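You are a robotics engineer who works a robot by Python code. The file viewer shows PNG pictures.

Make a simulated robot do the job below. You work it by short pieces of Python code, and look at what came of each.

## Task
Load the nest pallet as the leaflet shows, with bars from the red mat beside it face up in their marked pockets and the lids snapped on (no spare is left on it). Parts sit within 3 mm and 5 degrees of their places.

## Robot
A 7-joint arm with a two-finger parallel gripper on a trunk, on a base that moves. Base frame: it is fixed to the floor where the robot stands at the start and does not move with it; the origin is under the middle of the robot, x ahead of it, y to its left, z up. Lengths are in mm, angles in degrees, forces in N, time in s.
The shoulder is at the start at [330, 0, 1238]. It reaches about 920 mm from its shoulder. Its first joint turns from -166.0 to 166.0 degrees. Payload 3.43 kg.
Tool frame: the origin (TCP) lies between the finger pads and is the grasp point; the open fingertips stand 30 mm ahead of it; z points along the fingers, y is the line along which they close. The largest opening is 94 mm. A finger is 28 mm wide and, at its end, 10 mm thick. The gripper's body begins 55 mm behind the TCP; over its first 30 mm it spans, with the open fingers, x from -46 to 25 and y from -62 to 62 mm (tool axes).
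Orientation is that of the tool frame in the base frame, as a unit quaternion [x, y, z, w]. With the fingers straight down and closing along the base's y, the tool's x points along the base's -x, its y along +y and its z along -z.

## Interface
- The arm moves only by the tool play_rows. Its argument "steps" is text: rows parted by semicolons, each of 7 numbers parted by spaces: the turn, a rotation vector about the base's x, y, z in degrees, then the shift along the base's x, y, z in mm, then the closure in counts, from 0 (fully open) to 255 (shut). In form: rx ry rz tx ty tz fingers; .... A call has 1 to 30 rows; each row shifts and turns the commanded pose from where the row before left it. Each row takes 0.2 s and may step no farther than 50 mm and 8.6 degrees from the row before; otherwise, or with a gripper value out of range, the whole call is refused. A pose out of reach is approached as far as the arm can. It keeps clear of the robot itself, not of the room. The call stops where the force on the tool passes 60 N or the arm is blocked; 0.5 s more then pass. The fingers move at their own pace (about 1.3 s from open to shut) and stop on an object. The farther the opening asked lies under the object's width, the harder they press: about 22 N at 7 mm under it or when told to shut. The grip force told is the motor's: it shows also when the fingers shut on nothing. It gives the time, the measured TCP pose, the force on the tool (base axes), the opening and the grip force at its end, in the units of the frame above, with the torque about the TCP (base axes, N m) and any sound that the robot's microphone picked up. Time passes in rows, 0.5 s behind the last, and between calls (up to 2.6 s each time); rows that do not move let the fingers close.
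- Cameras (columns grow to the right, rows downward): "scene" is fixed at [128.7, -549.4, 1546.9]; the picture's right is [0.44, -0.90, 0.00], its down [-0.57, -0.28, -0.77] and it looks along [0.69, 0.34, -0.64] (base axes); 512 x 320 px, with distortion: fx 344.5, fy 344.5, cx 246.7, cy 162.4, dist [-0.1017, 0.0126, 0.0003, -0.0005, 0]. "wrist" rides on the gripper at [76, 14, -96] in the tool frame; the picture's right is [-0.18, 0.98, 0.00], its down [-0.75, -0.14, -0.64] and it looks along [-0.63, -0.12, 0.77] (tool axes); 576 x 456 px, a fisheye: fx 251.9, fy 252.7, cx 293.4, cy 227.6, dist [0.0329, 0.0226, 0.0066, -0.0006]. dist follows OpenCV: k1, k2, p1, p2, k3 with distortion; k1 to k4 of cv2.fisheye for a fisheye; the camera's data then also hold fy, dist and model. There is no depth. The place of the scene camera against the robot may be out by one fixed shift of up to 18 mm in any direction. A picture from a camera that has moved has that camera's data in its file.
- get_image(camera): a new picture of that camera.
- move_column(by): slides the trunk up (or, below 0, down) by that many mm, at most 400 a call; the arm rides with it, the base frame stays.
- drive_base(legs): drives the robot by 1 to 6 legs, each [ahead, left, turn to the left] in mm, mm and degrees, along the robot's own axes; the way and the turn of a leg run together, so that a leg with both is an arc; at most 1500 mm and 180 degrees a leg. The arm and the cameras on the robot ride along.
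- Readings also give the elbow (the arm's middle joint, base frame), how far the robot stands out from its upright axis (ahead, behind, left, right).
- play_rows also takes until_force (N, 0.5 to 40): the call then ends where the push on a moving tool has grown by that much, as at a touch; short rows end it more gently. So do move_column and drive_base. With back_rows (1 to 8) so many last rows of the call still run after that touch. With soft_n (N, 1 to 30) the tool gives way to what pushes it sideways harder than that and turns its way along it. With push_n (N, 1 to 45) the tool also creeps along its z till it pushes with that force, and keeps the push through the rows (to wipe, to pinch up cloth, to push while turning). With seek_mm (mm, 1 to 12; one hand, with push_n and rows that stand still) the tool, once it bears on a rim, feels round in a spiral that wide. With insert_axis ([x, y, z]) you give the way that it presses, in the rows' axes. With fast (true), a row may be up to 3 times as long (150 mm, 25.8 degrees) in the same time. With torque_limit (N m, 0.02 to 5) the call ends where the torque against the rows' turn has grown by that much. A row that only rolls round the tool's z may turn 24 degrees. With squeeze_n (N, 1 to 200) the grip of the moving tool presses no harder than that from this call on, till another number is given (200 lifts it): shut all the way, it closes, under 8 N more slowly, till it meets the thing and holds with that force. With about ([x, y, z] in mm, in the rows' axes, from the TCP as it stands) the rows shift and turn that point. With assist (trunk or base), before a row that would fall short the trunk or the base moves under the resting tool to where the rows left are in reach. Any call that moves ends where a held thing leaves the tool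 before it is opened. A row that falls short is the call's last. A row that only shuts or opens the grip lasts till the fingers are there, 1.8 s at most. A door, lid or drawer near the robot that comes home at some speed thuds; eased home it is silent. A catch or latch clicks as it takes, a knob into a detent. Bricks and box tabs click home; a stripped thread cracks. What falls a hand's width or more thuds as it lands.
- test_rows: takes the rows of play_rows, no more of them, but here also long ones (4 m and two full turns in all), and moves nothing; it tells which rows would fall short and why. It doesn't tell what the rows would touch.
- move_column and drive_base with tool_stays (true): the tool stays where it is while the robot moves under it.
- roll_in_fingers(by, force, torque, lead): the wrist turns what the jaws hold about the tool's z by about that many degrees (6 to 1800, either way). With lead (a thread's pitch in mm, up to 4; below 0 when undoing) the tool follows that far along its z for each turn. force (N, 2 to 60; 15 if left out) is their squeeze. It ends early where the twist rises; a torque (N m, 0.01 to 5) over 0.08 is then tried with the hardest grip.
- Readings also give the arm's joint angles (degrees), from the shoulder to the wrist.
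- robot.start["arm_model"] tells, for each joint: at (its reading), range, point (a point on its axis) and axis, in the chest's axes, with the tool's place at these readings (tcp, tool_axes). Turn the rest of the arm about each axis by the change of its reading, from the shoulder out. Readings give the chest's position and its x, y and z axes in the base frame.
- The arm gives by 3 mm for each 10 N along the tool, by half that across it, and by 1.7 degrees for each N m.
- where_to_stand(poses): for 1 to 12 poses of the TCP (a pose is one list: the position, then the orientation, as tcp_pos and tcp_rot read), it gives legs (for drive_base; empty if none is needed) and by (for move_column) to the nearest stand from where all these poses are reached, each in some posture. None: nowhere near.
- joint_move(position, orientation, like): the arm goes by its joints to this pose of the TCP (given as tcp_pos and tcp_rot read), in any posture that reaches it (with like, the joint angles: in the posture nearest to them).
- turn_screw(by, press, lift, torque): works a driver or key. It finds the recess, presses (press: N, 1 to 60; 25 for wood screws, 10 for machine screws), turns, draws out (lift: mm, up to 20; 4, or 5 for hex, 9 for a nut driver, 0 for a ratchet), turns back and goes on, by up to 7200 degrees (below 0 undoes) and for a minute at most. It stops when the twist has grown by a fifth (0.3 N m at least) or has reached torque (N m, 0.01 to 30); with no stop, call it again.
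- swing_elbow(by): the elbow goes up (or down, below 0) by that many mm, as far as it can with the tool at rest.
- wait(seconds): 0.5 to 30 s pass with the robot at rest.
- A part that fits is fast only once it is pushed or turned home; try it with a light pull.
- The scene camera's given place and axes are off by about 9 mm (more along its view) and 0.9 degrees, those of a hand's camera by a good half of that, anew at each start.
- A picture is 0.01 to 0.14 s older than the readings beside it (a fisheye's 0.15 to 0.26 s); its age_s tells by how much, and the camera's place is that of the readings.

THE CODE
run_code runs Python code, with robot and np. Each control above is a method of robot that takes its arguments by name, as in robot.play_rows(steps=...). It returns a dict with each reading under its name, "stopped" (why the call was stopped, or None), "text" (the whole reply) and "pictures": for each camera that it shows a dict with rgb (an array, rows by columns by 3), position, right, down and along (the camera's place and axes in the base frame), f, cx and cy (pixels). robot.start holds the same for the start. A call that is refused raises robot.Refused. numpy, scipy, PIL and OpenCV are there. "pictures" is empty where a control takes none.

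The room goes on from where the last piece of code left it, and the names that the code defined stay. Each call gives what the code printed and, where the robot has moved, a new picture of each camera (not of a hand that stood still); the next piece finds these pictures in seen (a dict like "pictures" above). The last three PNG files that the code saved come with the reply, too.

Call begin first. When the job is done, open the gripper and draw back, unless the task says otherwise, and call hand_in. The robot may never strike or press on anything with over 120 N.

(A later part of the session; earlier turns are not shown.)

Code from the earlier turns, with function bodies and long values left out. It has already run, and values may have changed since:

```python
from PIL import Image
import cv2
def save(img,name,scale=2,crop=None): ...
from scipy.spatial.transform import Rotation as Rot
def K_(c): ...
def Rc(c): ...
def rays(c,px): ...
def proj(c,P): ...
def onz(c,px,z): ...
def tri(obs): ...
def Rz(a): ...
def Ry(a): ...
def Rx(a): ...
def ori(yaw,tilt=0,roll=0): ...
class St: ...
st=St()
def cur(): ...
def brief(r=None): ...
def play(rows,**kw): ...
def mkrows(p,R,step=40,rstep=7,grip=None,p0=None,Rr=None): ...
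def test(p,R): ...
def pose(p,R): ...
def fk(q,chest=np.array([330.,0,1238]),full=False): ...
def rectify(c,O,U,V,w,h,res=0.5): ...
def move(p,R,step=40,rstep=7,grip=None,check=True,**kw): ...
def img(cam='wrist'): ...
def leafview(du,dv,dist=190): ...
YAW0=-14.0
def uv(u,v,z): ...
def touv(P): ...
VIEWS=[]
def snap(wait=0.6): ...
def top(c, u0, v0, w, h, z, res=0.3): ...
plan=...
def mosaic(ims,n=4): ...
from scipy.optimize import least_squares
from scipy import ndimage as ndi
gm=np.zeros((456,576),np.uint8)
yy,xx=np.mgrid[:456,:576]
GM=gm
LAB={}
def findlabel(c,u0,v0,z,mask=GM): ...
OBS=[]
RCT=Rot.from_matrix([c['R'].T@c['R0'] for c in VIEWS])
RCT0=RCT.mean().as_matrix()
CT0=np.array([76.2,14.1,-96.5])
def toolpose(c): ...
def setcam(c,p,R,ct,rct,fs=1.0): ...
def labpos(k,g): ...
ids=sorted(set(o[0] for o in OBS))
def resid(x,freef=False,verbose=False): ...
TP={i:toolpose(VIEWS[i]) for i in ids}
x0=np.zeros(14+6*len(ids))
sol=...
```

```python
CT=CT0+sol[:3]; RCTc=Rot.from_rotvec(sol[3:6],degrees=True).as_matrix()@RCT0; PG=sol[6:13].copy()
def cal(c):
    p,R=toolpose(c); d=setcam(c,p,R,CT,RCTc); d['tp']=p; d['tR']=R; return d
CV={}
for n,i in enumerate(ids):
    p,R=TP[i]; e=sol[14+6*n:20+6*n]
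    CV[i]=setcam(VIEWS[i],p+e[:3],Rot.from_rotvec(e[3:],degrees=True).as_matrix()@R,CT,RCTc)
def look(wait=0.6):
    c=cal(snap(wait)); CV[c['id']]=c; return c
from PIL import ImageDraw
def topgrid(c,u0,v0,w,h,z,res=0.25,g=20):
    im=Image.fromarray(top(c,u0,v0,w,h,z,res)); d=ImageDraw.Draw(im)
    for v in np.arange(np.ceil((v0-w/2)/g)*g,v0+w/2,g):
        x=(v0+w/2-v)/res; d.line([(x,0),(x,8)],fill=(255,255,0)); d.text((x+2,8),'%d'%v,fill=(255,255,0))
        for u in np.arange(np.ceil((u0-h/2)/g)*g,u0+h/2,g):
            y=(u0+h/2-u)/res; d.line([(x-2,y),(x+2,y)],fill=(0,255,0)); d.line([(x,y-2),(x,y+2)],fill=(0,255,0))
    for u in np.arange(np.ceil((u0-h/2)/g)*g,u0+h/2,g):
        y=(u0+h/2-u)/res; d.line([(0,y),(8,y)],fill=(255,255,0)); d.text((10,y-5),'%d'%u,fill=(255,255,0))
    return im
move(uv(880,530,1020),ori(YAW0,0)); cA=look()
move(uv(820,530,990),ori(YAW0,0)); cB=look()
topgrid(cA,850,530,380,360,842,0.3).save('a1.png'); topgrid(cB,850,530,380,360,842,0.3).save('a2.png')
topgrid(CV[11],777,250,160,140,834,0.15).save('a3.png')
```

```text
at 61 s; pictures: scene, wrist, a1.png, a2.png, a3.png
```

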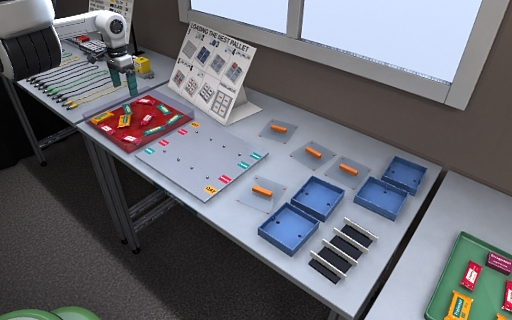

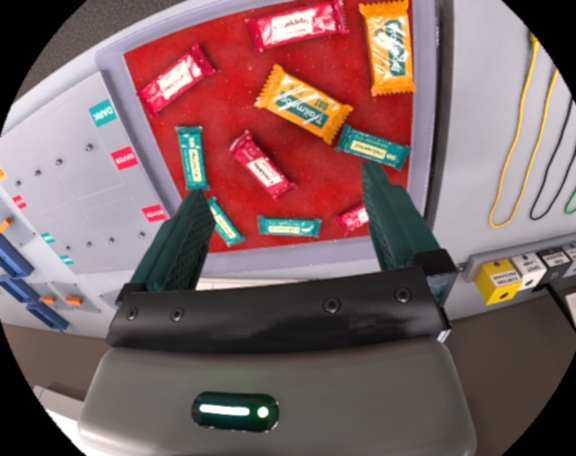

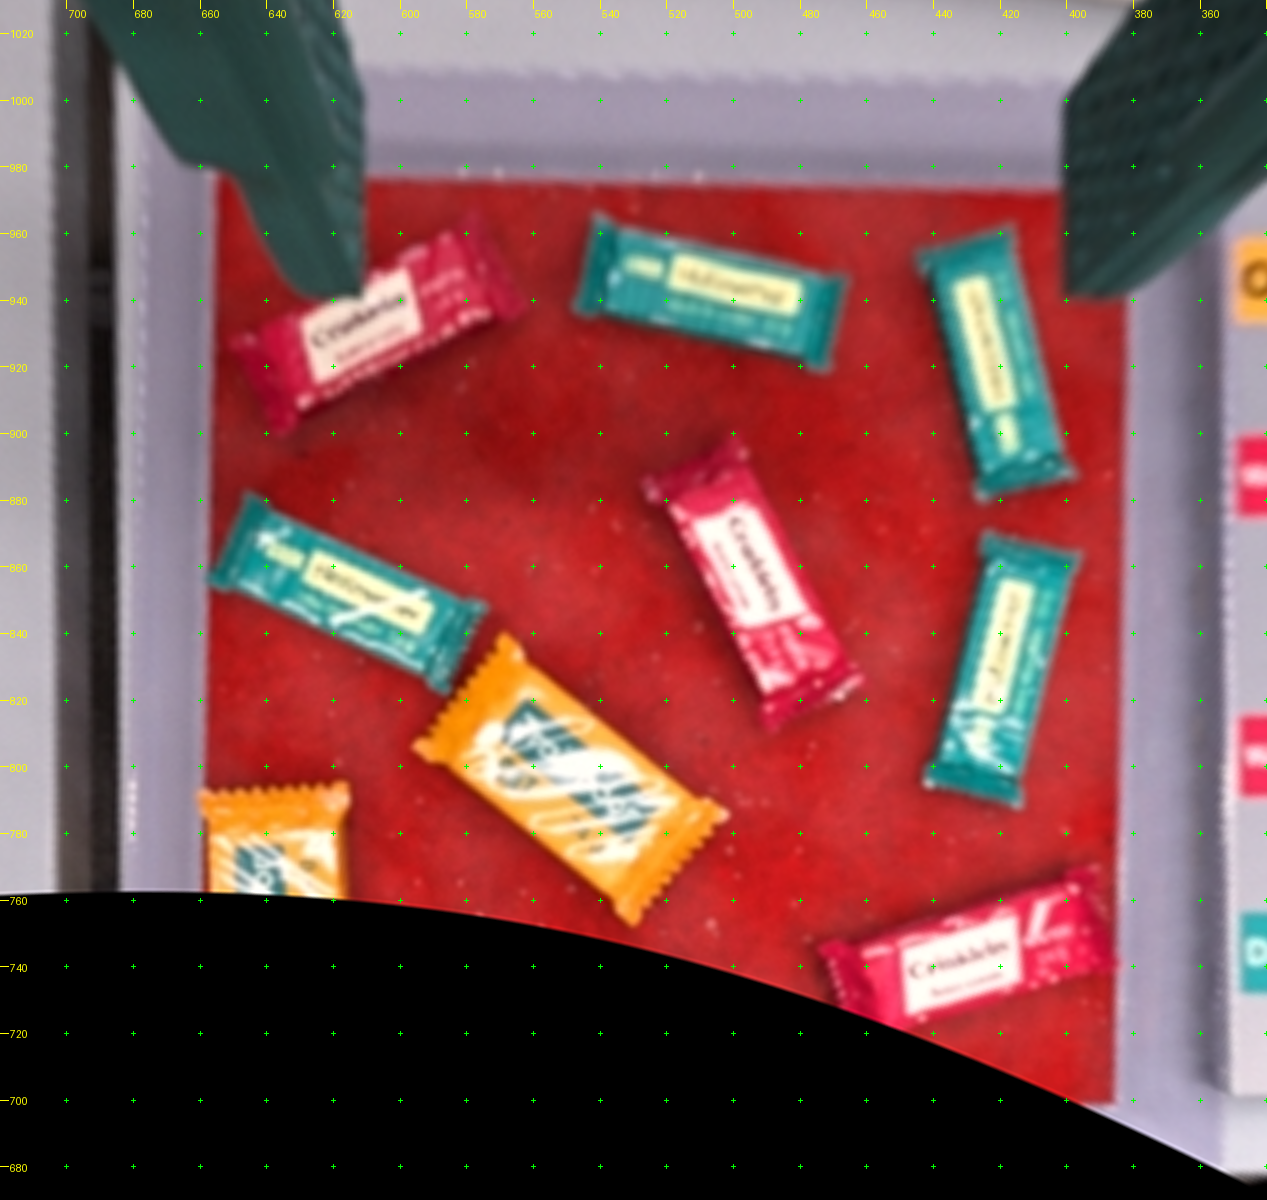

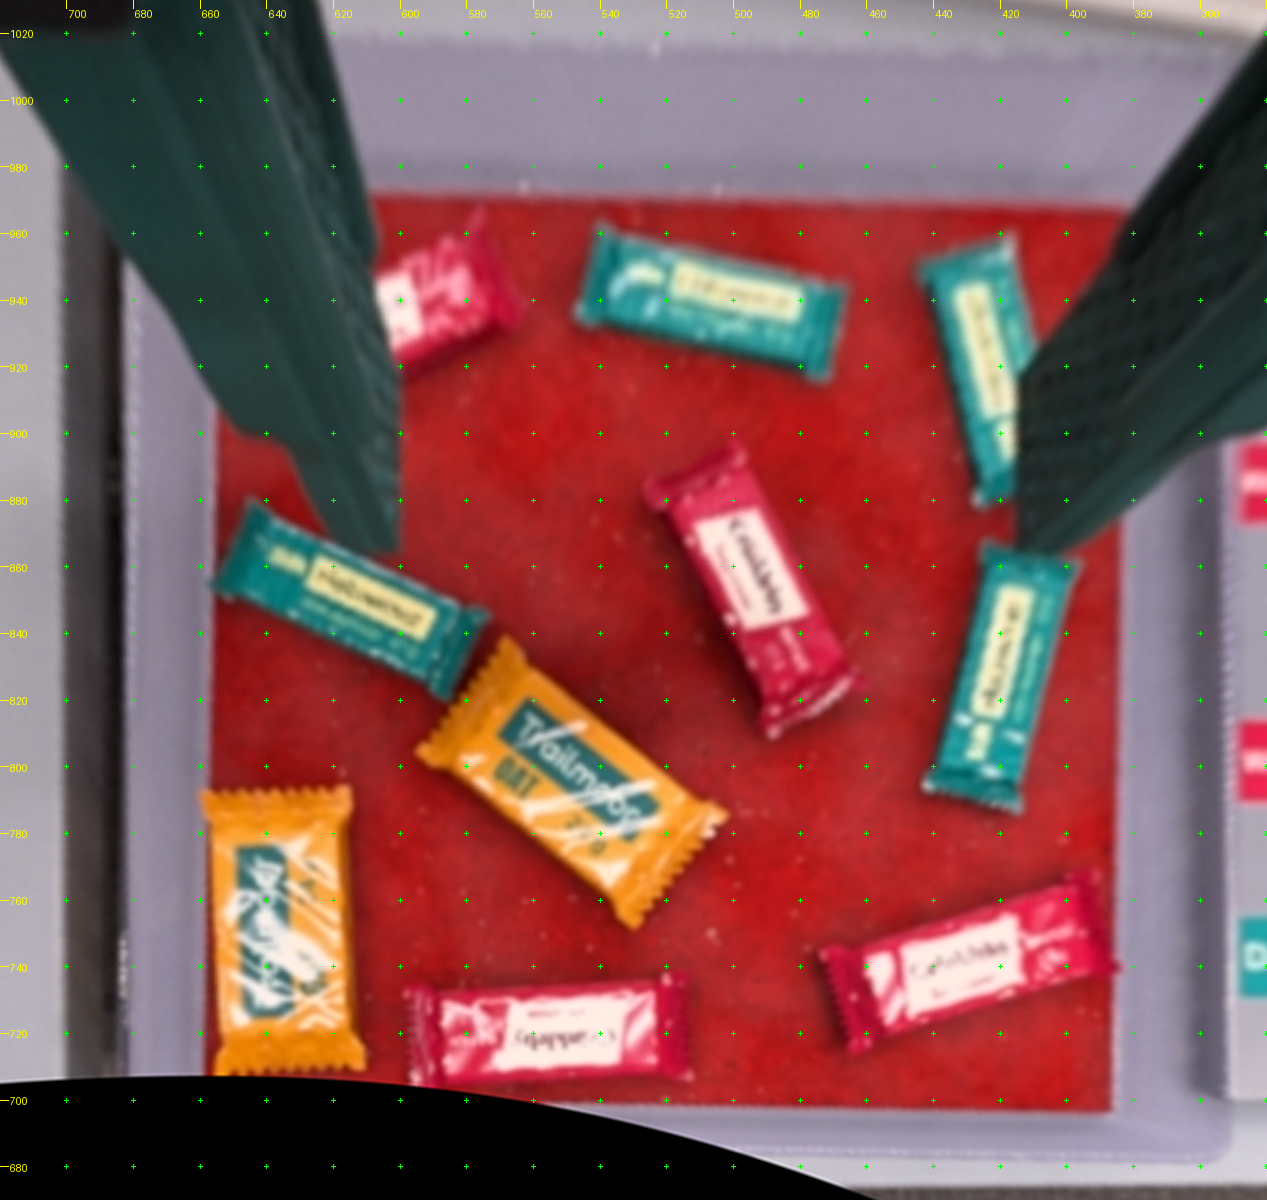

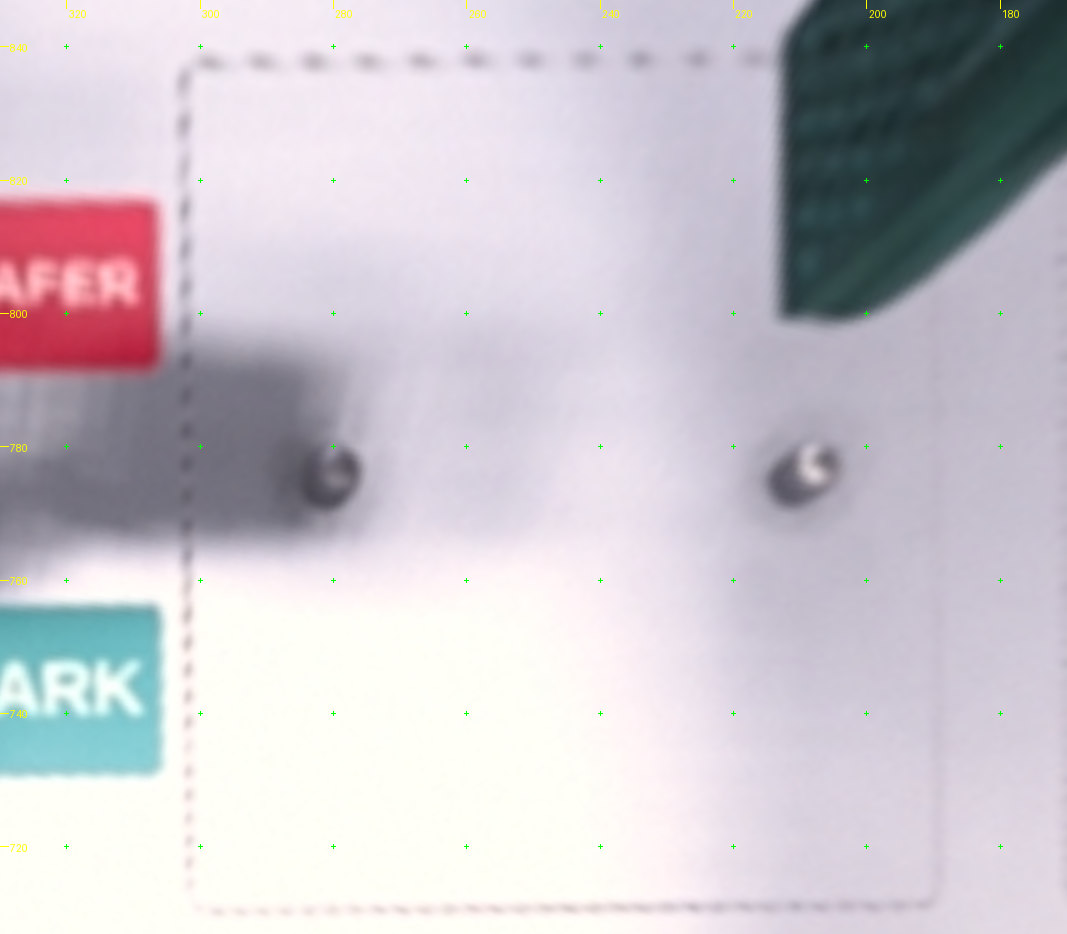

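```python
move(uv(830,330,1050),ori(YAW0,0))
st.r=robot.drive_base(legs=[[30,-320,0]]); brief(); r=st.r; print(r['robot x, y, heading'],touv(r['chest position']),r['stands out'])
c=look(); print(touv(c['tp']))
for k in LAB:
    P=touv(labpos(k,PG)); f=findlabel(c,P[0],P[1],834)
    if f: print(k,f[1]-P)
```

```text
p [837.0, -188.9, 1051.1] ypr [-14.01  -0.1    0.13] F [-0.5, -0.1, -0.4] T [0.0, -0.02, -0.01] w 93.8 g 0.0 stop None  | stops so far: 1
[129.2, -129.5, -13.9] [ 489.16  -93.13 1301.5 ] [787.0, 450.0, 420.0, 325.0]
[ 857.42   18.35 1050.73]
L0 [ 0.12  0.25 -0.03]
R0 [ 0.   -0.25 -0.03]
L1 [-0.12  0.5  -0.03]
R1 [-0.12  0.12 -0.03]
L2 [-0.25  0.5  -0.03]
R2 [-0.   -0.25 -0.03]
R3 [-0.38 -0.12 -0.03]
at 65 s; pictures: scene, wrist
```

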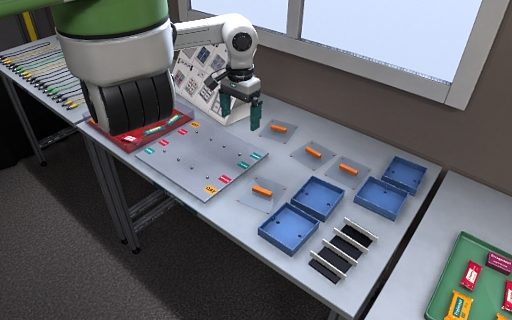

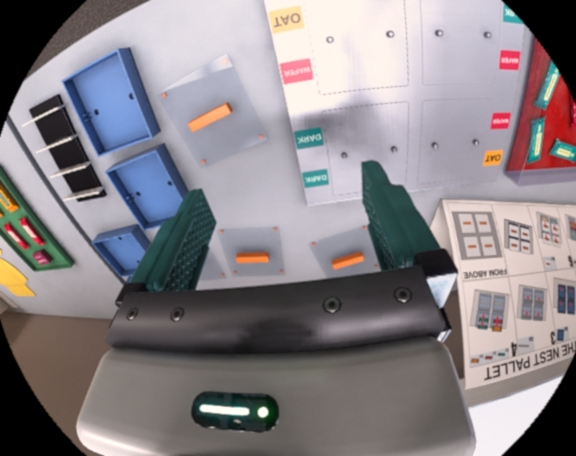

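```python
st.r=robot.drive_base(legs=[[70,-30,0]]); brief(); r=st.r; print(r['robot x, y, heading'],touv(r['chest position']),r['stands out'])
move(uv(900,-130,1000),ori(YAW0,0)); c1=look(); print(st.r['joint angles'])
move(uv(830,-270,980),ori(YAW0,0)); c2=look(); print(st.r['joint angles'])
topgrid(c1,850,-180,400,360,830,0.3).save('a1.png'); topgrid(c2,820,-280,330,300,830,0.25).save('a2.png')
```

```text
p [898.0, -237.9, 1050.5] ypr [-14.01   0.01   0.11] F [-0.2, 0.4, 0.7] T [0.0, 0.0, 0.01] w 93.8 g 0.1 stop None  | stops so far: 1
[194.4, -176.9, -14.3] [ 559.67 -124.61 1300.6 ] [787.0, 450.0, 420.0, 319.0]
[-62.2, 72.5, 94.5, 121.5, -72.6, -95.4, -59.5]
[-38.5, 67.7, 97.9, 126.8, -67.4, -97.2, -88.7]
at 71 s; pictures: scene, wrist, a1.png, a2.png
```

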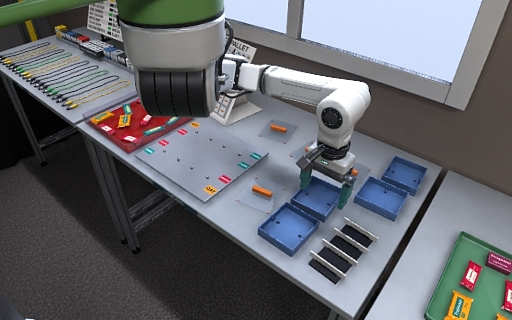

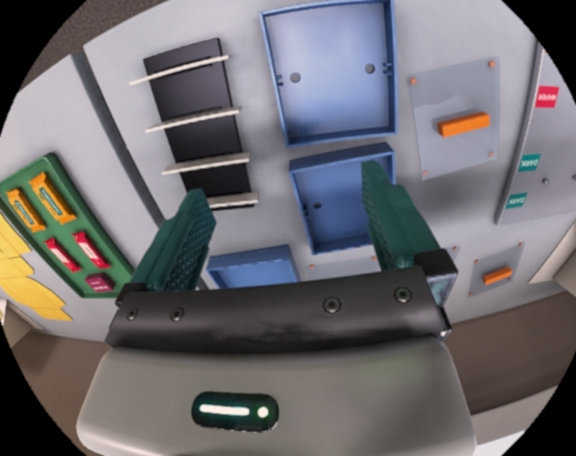

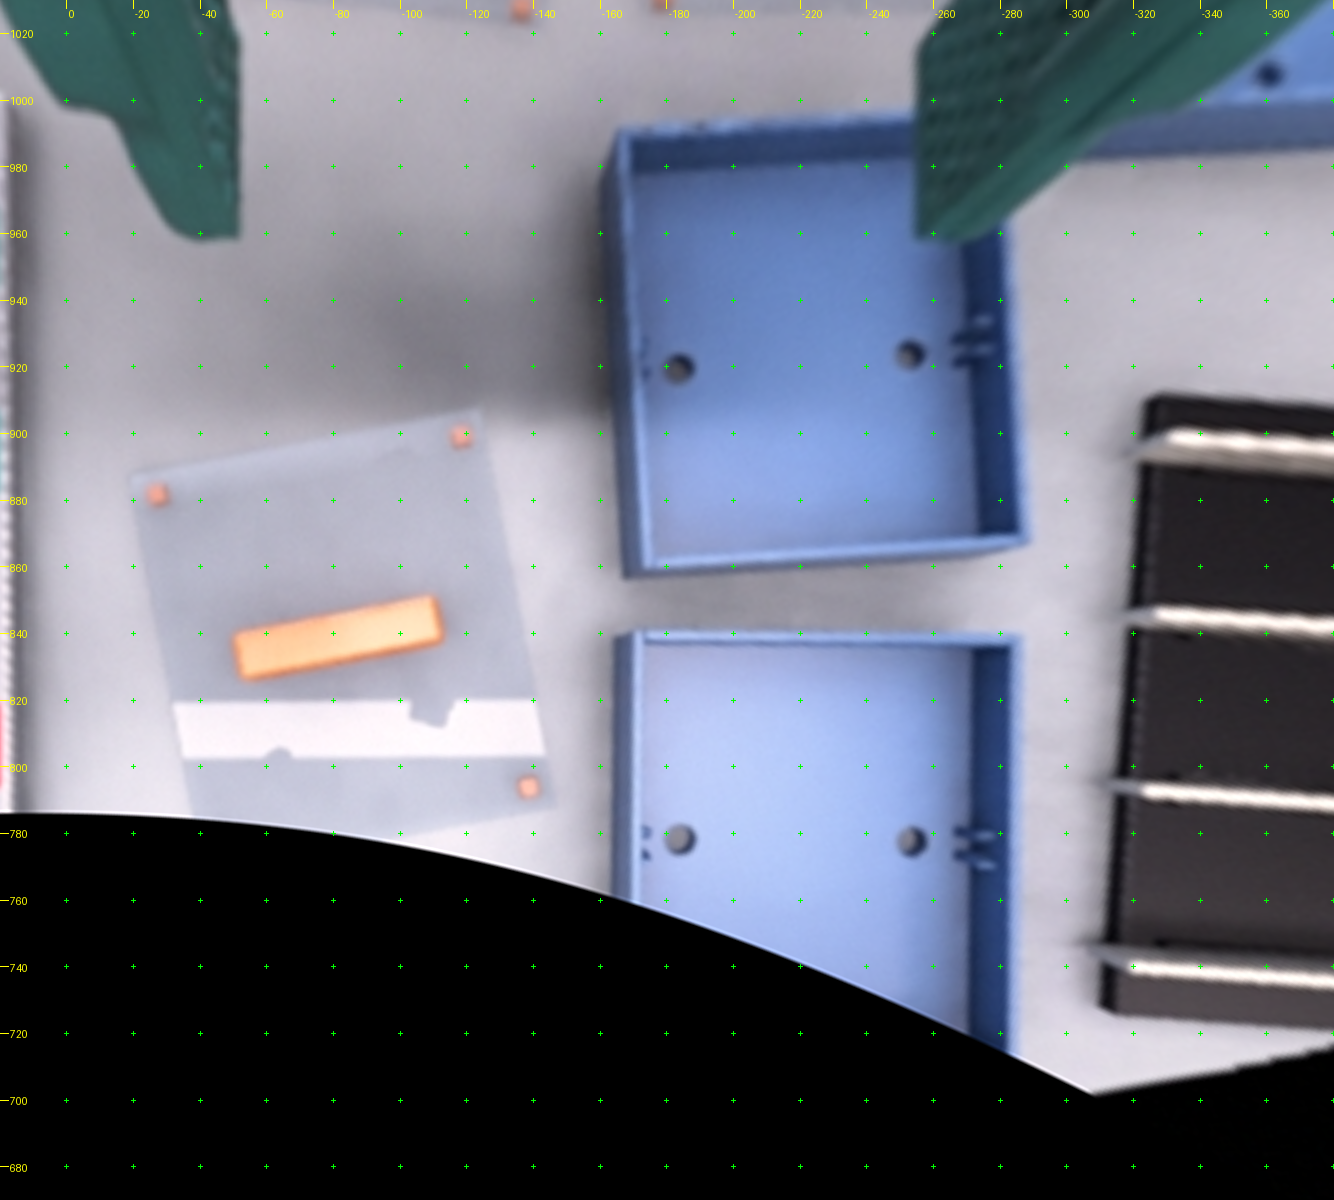

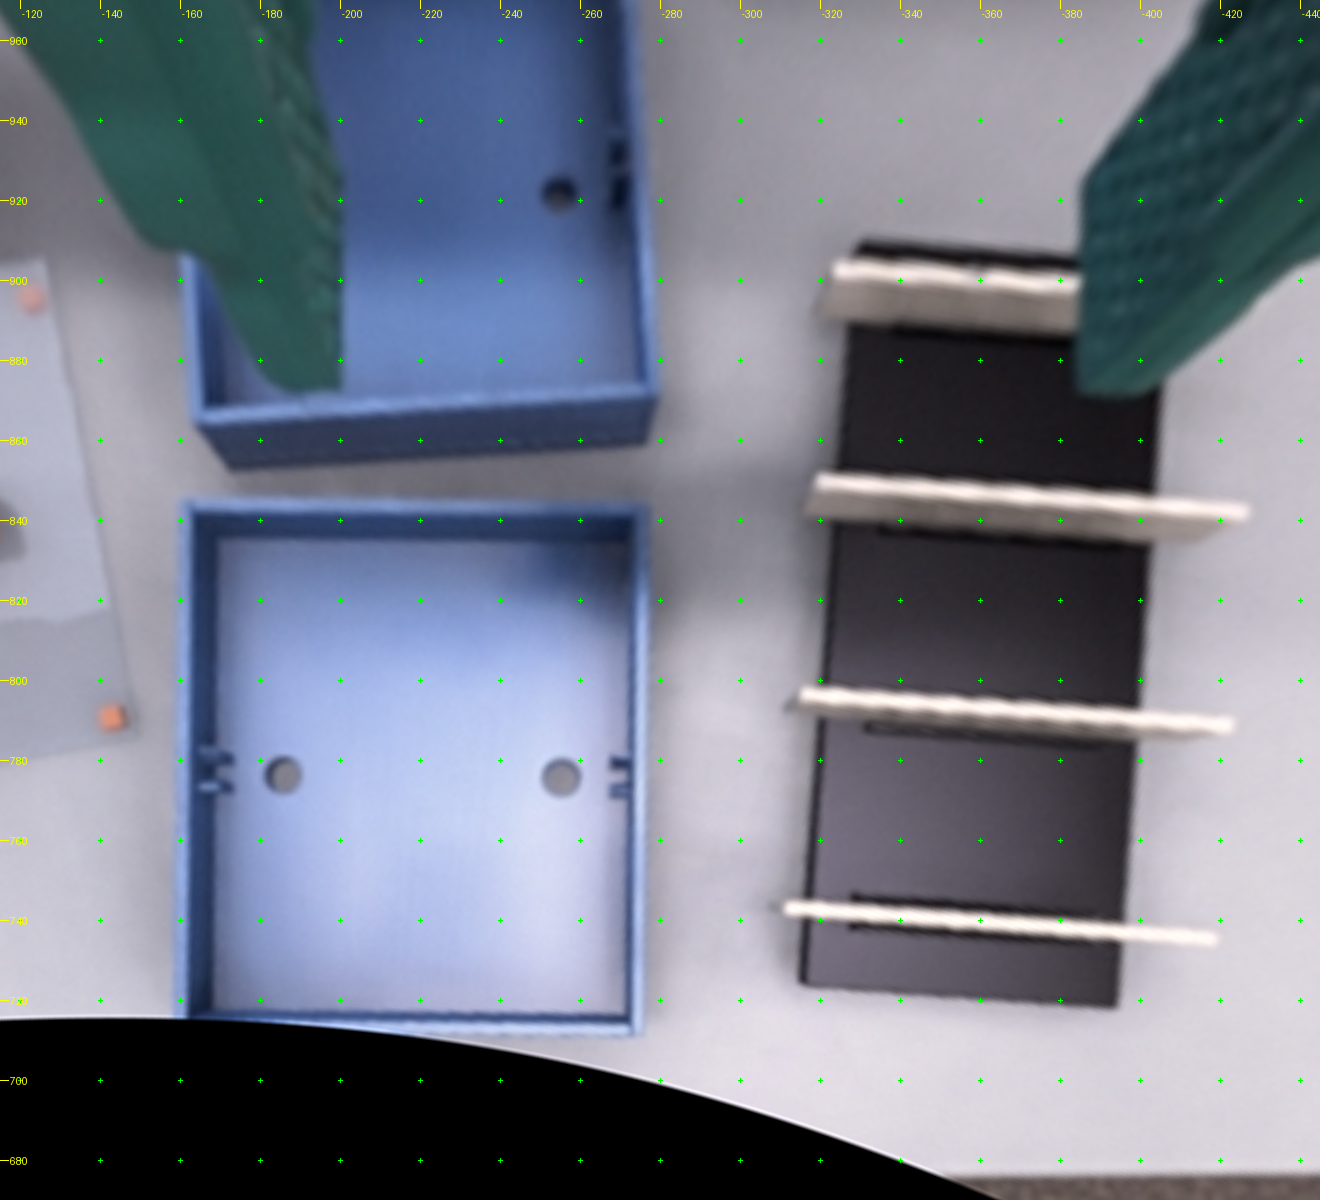

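```python
move(uv(790,-250,930),ori(YAW0-90,0)); c3=look(); print(st.r['joint angles'])
move(uv(790,-330,920),ori(YAW0-90,0)); c4=look(); print(st.r['joint angles'])
move(uv(740,-330,900),ori(YAW0,15)); c5=look(); print(st.r['joint angles'])
save(c3['rgb'],'a1.png',2.5,(0,0,576,320)); save(c4['rgb'],'a2.png',2.5,(0,0,576,320)); save(c5['rgb'],'a3.png',2.5,(0,0,576,320))
```

```text
[-37.0, 79.1, 115.3, 130.4, -64.9, -78.7, -9.0]
[-22.0, 74.1, 110.1, 121.9, -65.8, -82.2, -14.4]
[-24.3, 55.6, 110.8, 133.9, -37.0, -105.7, -109.5]
at 80 s; pictures: scene, wrist, a1.png, a2.png, a3.png
```

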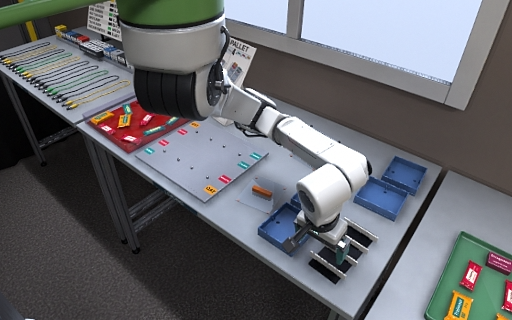

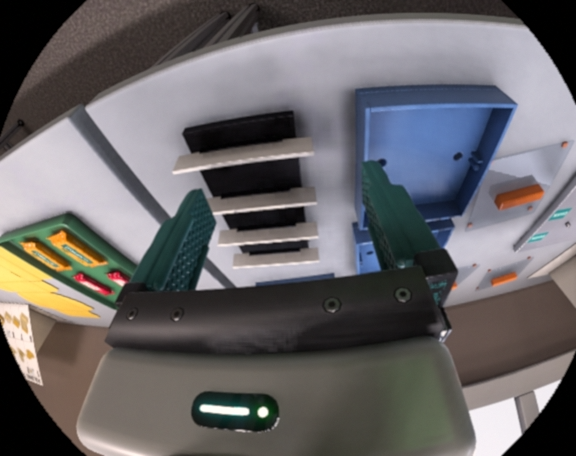

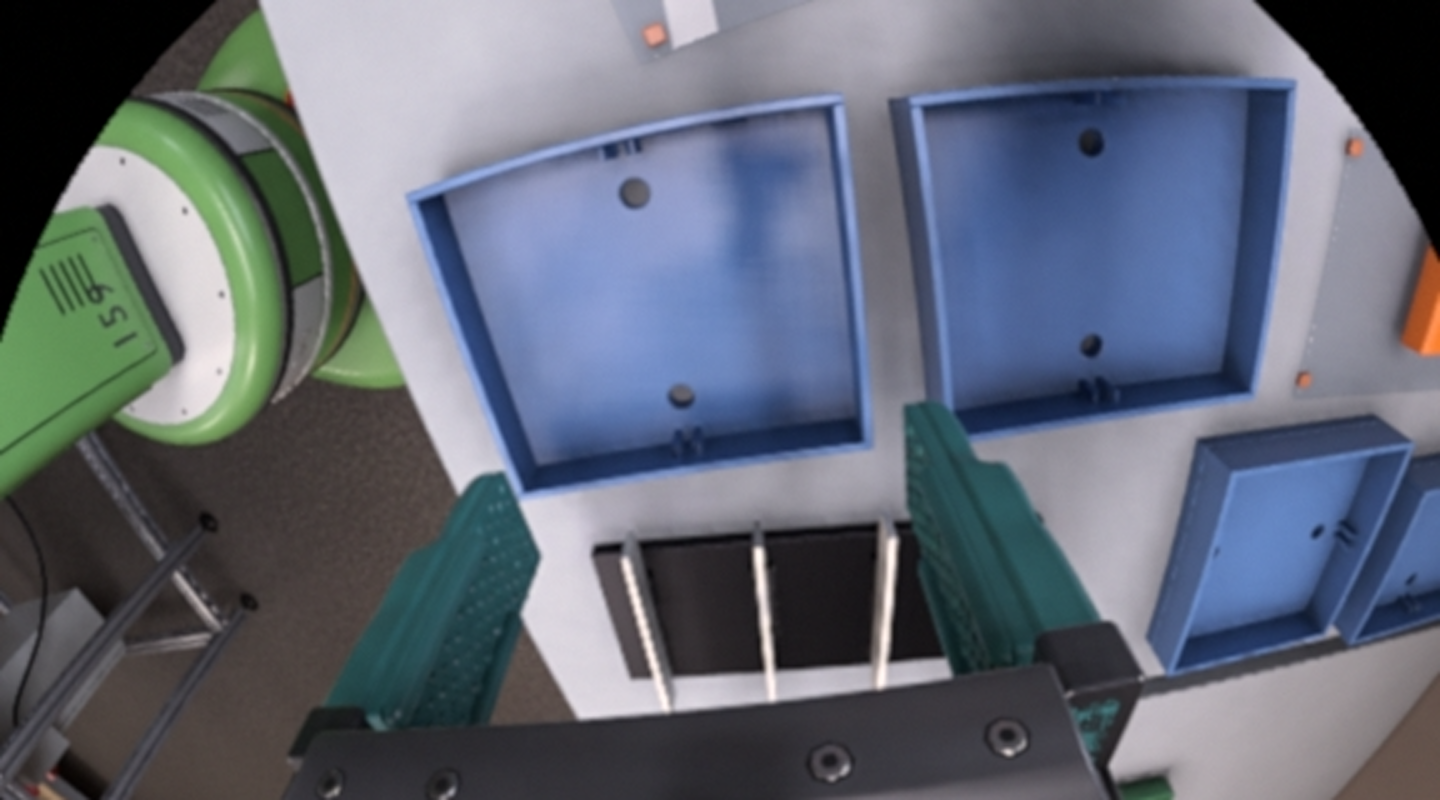

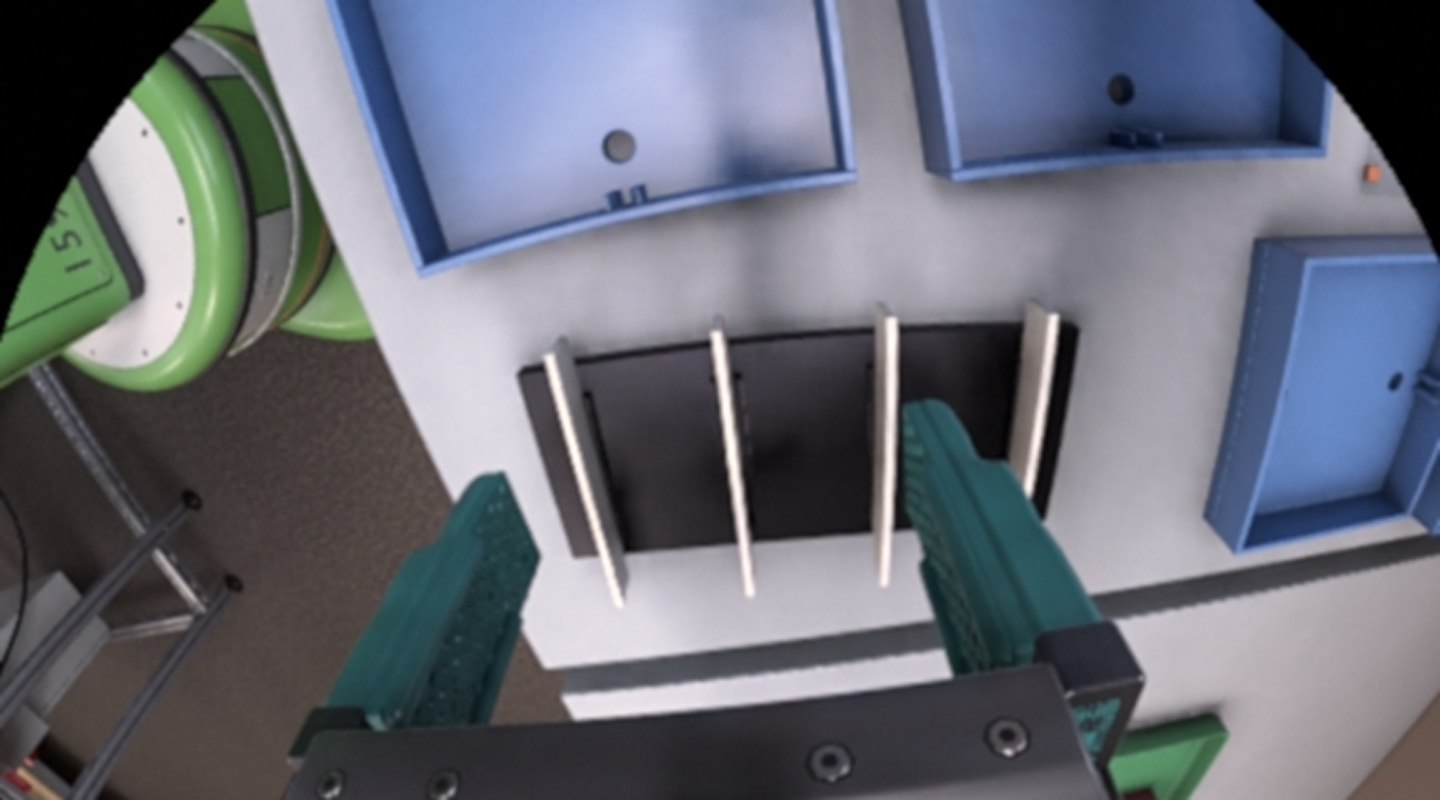

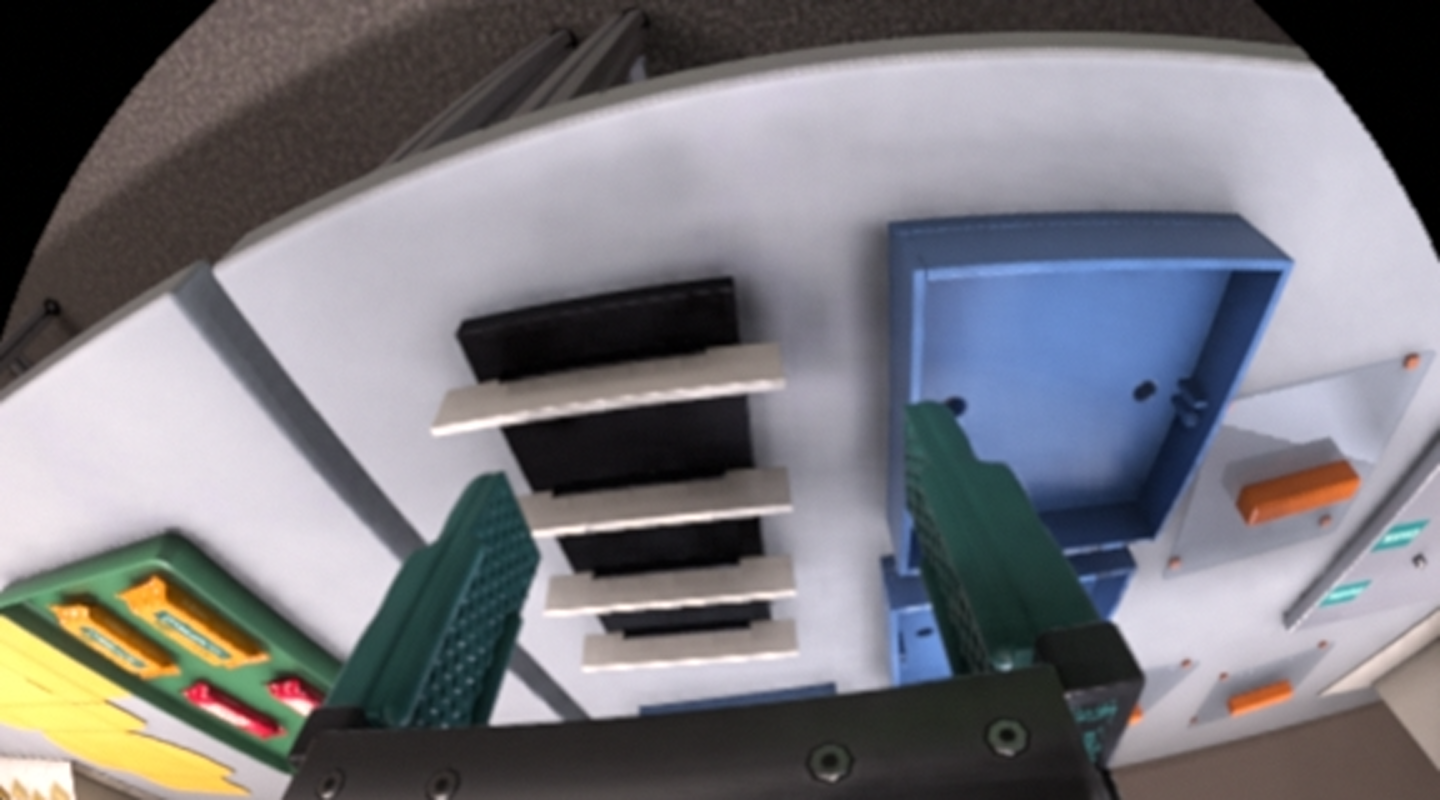

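```python
def P25(x,y,s=2.5): return ((x+0.5)/s-0.5,(y+0.5)/s-0.5)
def T_(name,*obs):
    P,e=tri([(c,P25(*p)) for c,p in obs]); print(name,touv(P),e); return touv(P)
T_('rim NL',(c3,(406,195)),(c5,(1293,262)))
T_('rim NR',(c3,(522,497)),(c4,(421,275)),(c5,(913,262)))
T_('rim FR',(c3,(872,447)),(c4,(855,181)))
T_('hole R',(c3,(681,395)),(c4,(619,146)),(c5,(955,406)))
T_('hole L',(c3,(635,192)),(c5,(1145,391)))
T_('div1 top L',(c3,(627,560)),(c4,(548,357)),(c5,(786,382)))
T_('div1 top R',(c4,(619,606)),(c5,(432,431)))
T_('div1 bot L',(c3,(632,535)),(c4,(563,338)),(c5,(777,344)))
T_('rack NL top',(c3,(596,553)),(c4,(521,375)),(c5,(733,287)))
print(touv(onz(c5,[P25(890,223),P25(1239,213)],828)))
topgrid(c3,780,-220,150,150,855,0.15,10).save('a1.png'); topgrid(c3,780,-220,150,150,831,0.15,10).save('a2.png')
```

```text
rim NL [ 716.06 -164.29  848.72] [0.3, 0.3]
rim NR [ 714.38 -272.2   845.4 ] [0.2, 0.3, 0.2]
rim FR [ 838.01 -274.12  845.26] [0.4, 0.4]
hole R [ 776.72 -253.34  827.86] [0.7, 0.8, 0.3]
hole L [ 777.28 -183.51  828.61] [0.4, 0.4]
div1 top L [ 744.57 -306.21  846.18] [0.1, 0.4, 0.5]
div1 top R [ 737.03 -406.64  845.99] [0.3, 0.3]
div1 bot L [ 744.24 -306.9   828.79] [0.5, 0.6, 0.3]
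rack NL top [ 725.28 -316.03  825.82] [0.3, 0.6, 0.3]
[[ 711.96 -273.55  828.  ]
 [ 712.54 -170.    828.  ]]
at 80 s; pictures: a1.png, a2.png
```

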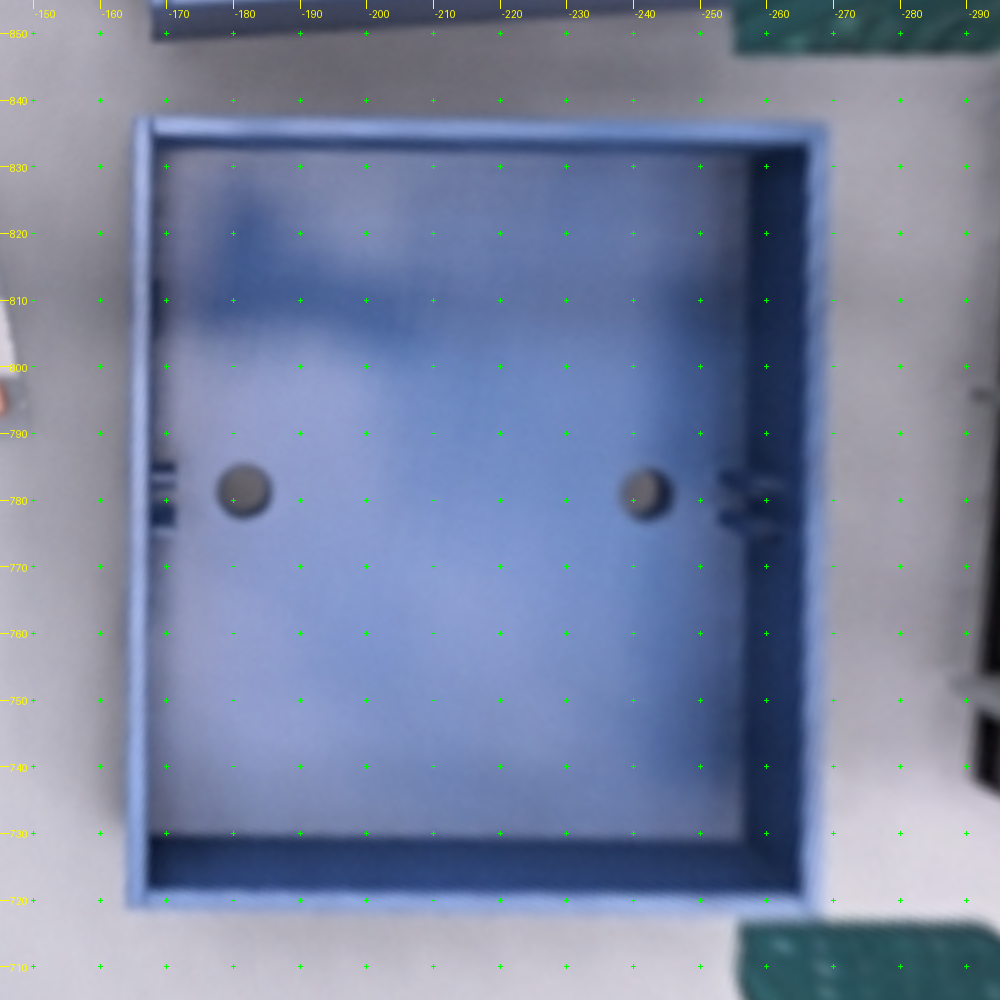

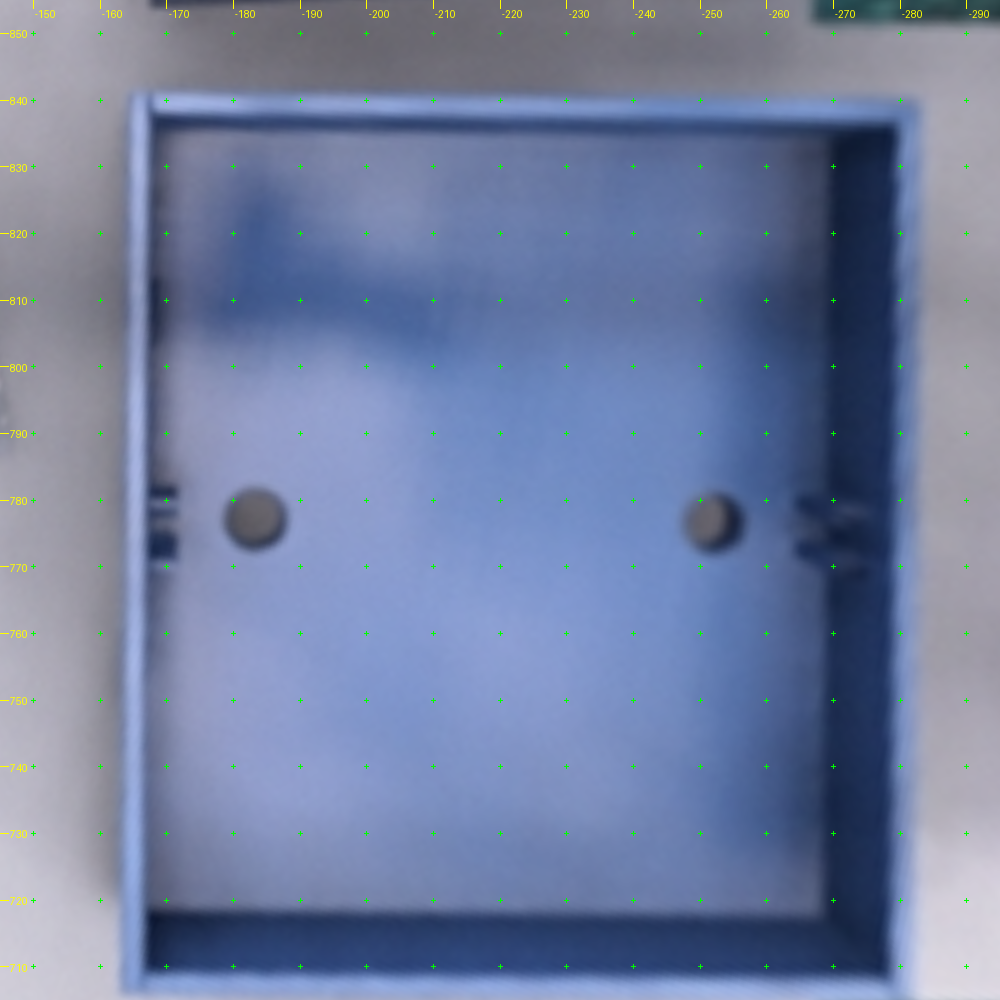

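```python
def grip(g,**kw):
    return play([[0,0,0,0,0,0,g]],**kw)
def G(w): return int(round(np.clip(255*(1-w/94.0),0,255)))
move(uv(740,-330,960),ori(YAW0,0))
move(uv(725,-90,930),ori(YAW0-30,0),grip=255); brief(); print(st.r['joint angles'])
move(uv(725,-90,866),ori(YAW0-30,0),step=25); c6=look(); brief()
r=play([[0,0,0,0,0,-1.0,255]]*20,until_force=3); brief()
st.r=robot.wait(seconds=0.6); brief()
c7=look(); print(touv(c7['tp']))
save(c7['rgb'],'a1.png',4,(150,60,450,300))
r=play([[0,0,0,0,0,15,255]]*2); brief()
```

```text
p [679.9, -266.1, 933.3] ypr [-44.05  -0.32   0.13] F [0.2, -0.5, -0.3] T [-0.01, -0.03, 0.0] w 0.0 g 17.3 stop None  | joints allow a turn about the tool's z of: [0.0, -170.0] | stops so far: 1
[-74.7, 83.4, 126.9, 144.9, -54.7, -75.4, -47.3]
p [684.0, -258.6, 864.8] ypr [-43.9    0.32  -0.13] F [-0.1, 0.5, -0.2] T [0.01, 0.0, -0.01] w 0.0 g 17.2 stop None  | mean force: [-0.14, 0.08, 0.21] | stops so far: 1
p [683.4, -263.1, 850.2] ypr [-43.9    0.32  -0.13] F [-0.5, 0.6, 1.2] T [-0.01, 0.0, -0.03] w 0.0 g 17.5 stop stopped in row 19: the force on the tool changed by as much as was asked; the commanded pose now lies on the row's line, as far along as the tool got  | joints allow a turn about the tool's z of: [50.0, -200.0] | stops so far: 1 | stopped in row 19: the force on the tool changed by as much as was asked; the commanded pose now lies on the row's line, as far along as the tool got
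p [683.4, -263.1, 850.2] ypr [-43.9    0.32  -0.13] F [-0.4, 0.3, 1.2] T [0.02, -0.04, 0.03] w 0.0 g 17.7 stop None  | mean force: [-0.16, -0.32, 0.92] | stops so far: 1
[726.66 -89.5  850.29]
p [683.9, -259.4, 878.5] ypr [-43.9    0.32  -0.13] F [-0.1, -0.2, 0.6] T [0.01, -0.01, 0.02] w 0.0 g 17.2 stop None  | joints allow a turn about the tool's z of: [20.0, -200.0] | stops so far: 1
at 92 s; pictures: scene, wrist, a1.png
```

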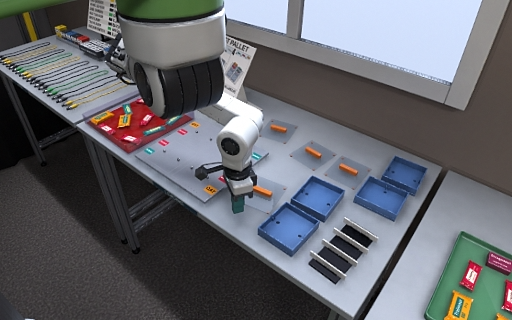

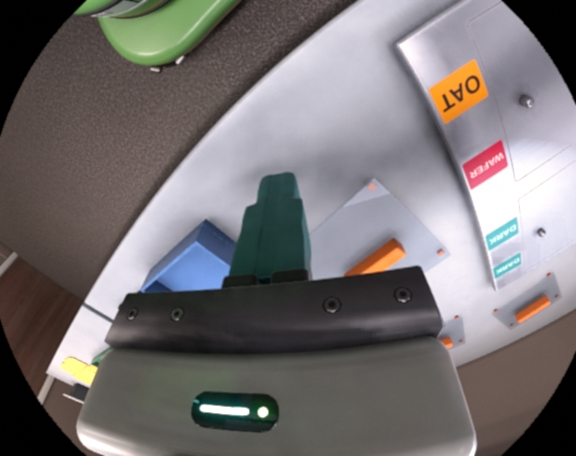

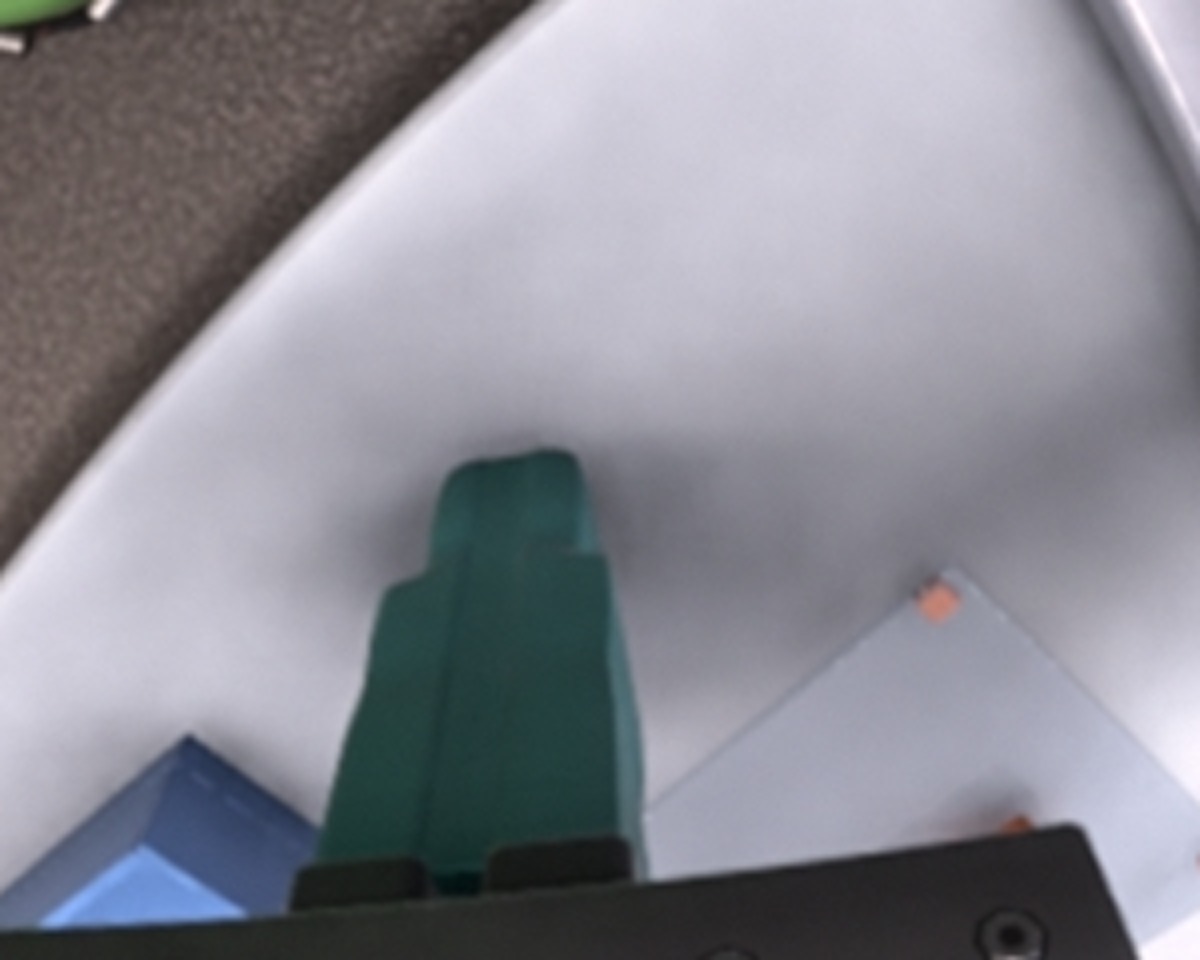

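```python
P,e=tri([(c5,P25(1239,213)),(c7,(150+(190+.5)/4-.5,60+(737+.5)/4-.5))]); print('tray bottom NL',touv(P),e)
P,e=tri([(c5,P25(1293,262)),(c3,P25(406,195)),(c7,(150+(143+.5)/4-.5,60+(846+.5)/4-.5))]); print('tray rim NL',touv(P),e)
# fingertip in the picture
def toolproj(Pt):
    d=setcam(c7,np.zeros(3),np.eye(3),CT,RCTc); return proj(d,Pt)
for pt in [(14,0,30),(10,0,30),(0,0,30),(14,0,0),(14,0,-30),(14,47,30),(14,-47,30),(-14,47,30),(-14,-47,30)]: print(pt,toolproj(pt))
for c in (c6,c7):
    print(touv(c['p']),touv(c['pos0']-c['R']@CT0))
    for k in ('R3','R2'):
        P=touv(labpos(k,PG)); f=findlabel(c,P[0],P[1],834,mask=np.zeros_like(GM))
        if f: print(k,f[1]-P,f[2:])
im=c7['rgb'].copy(); im=cv2.resize(im[150:300,230:330],None,fx=8,fy=8,interpolation=cv2.INTER_CUBIC)
for pt in [(14,0,z) for z in range(-40,31,5)]:
    q=(toolproj(pt)[0]-[230,150]+.5)*8-.5; cv2.circle(im,(int(q[0]),int(q[1])),3,(255,255,0),-1)
im=np.clip(im.astype(float)*1.8,0,255).astype(np.uint8)
Image.fromarray(im).save('a1.png')
```

```text
tray bottom NL [ 716.19 -164.45  822.07] [0.7, 0.7]
tray rim NL [ 716.19 -164.34  848.91] [0.3, 0.4, 0.2]
(14, 0, 30) [[277.35 172.24]]
(10, 0, 30) [[278.82 178.29]]
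(0, 0, 30) [[282.34 192.75]]
(14, 0, 0) [[273.41 201.5 ]]
(14, 0, -30) [[267.82 245.85]]
(14, 47, 30) [[359.46 160.32]]
(14, -47, 30) [[202.91 186.27]]
(-14, 47, 30) [[360.99 201.14]]
(-14, -47, 30) [[218.38 221.63]]
[726.24 -85.44 864.8 ] [726.62 -85.33 863.41]
R3 [-0.75 -0.5  -0.03] (np.float64(35.25), np.float64(25.25))
R2 [-1.13 -0.25 -0.03] (np.float64(35.25), np.float64(25.0))
[726.75 -89.96 850.2 ] [726.62 -89.04 850.41]
R3 [-0.25 -1.5  -0.03] (np.float64(35.75), np.float64(25.25))
R2 [-0.38 -1.37 -0.03] (np.float64(35.5), np.float64(25.0))
at 92 s; pictures: a1.png
```

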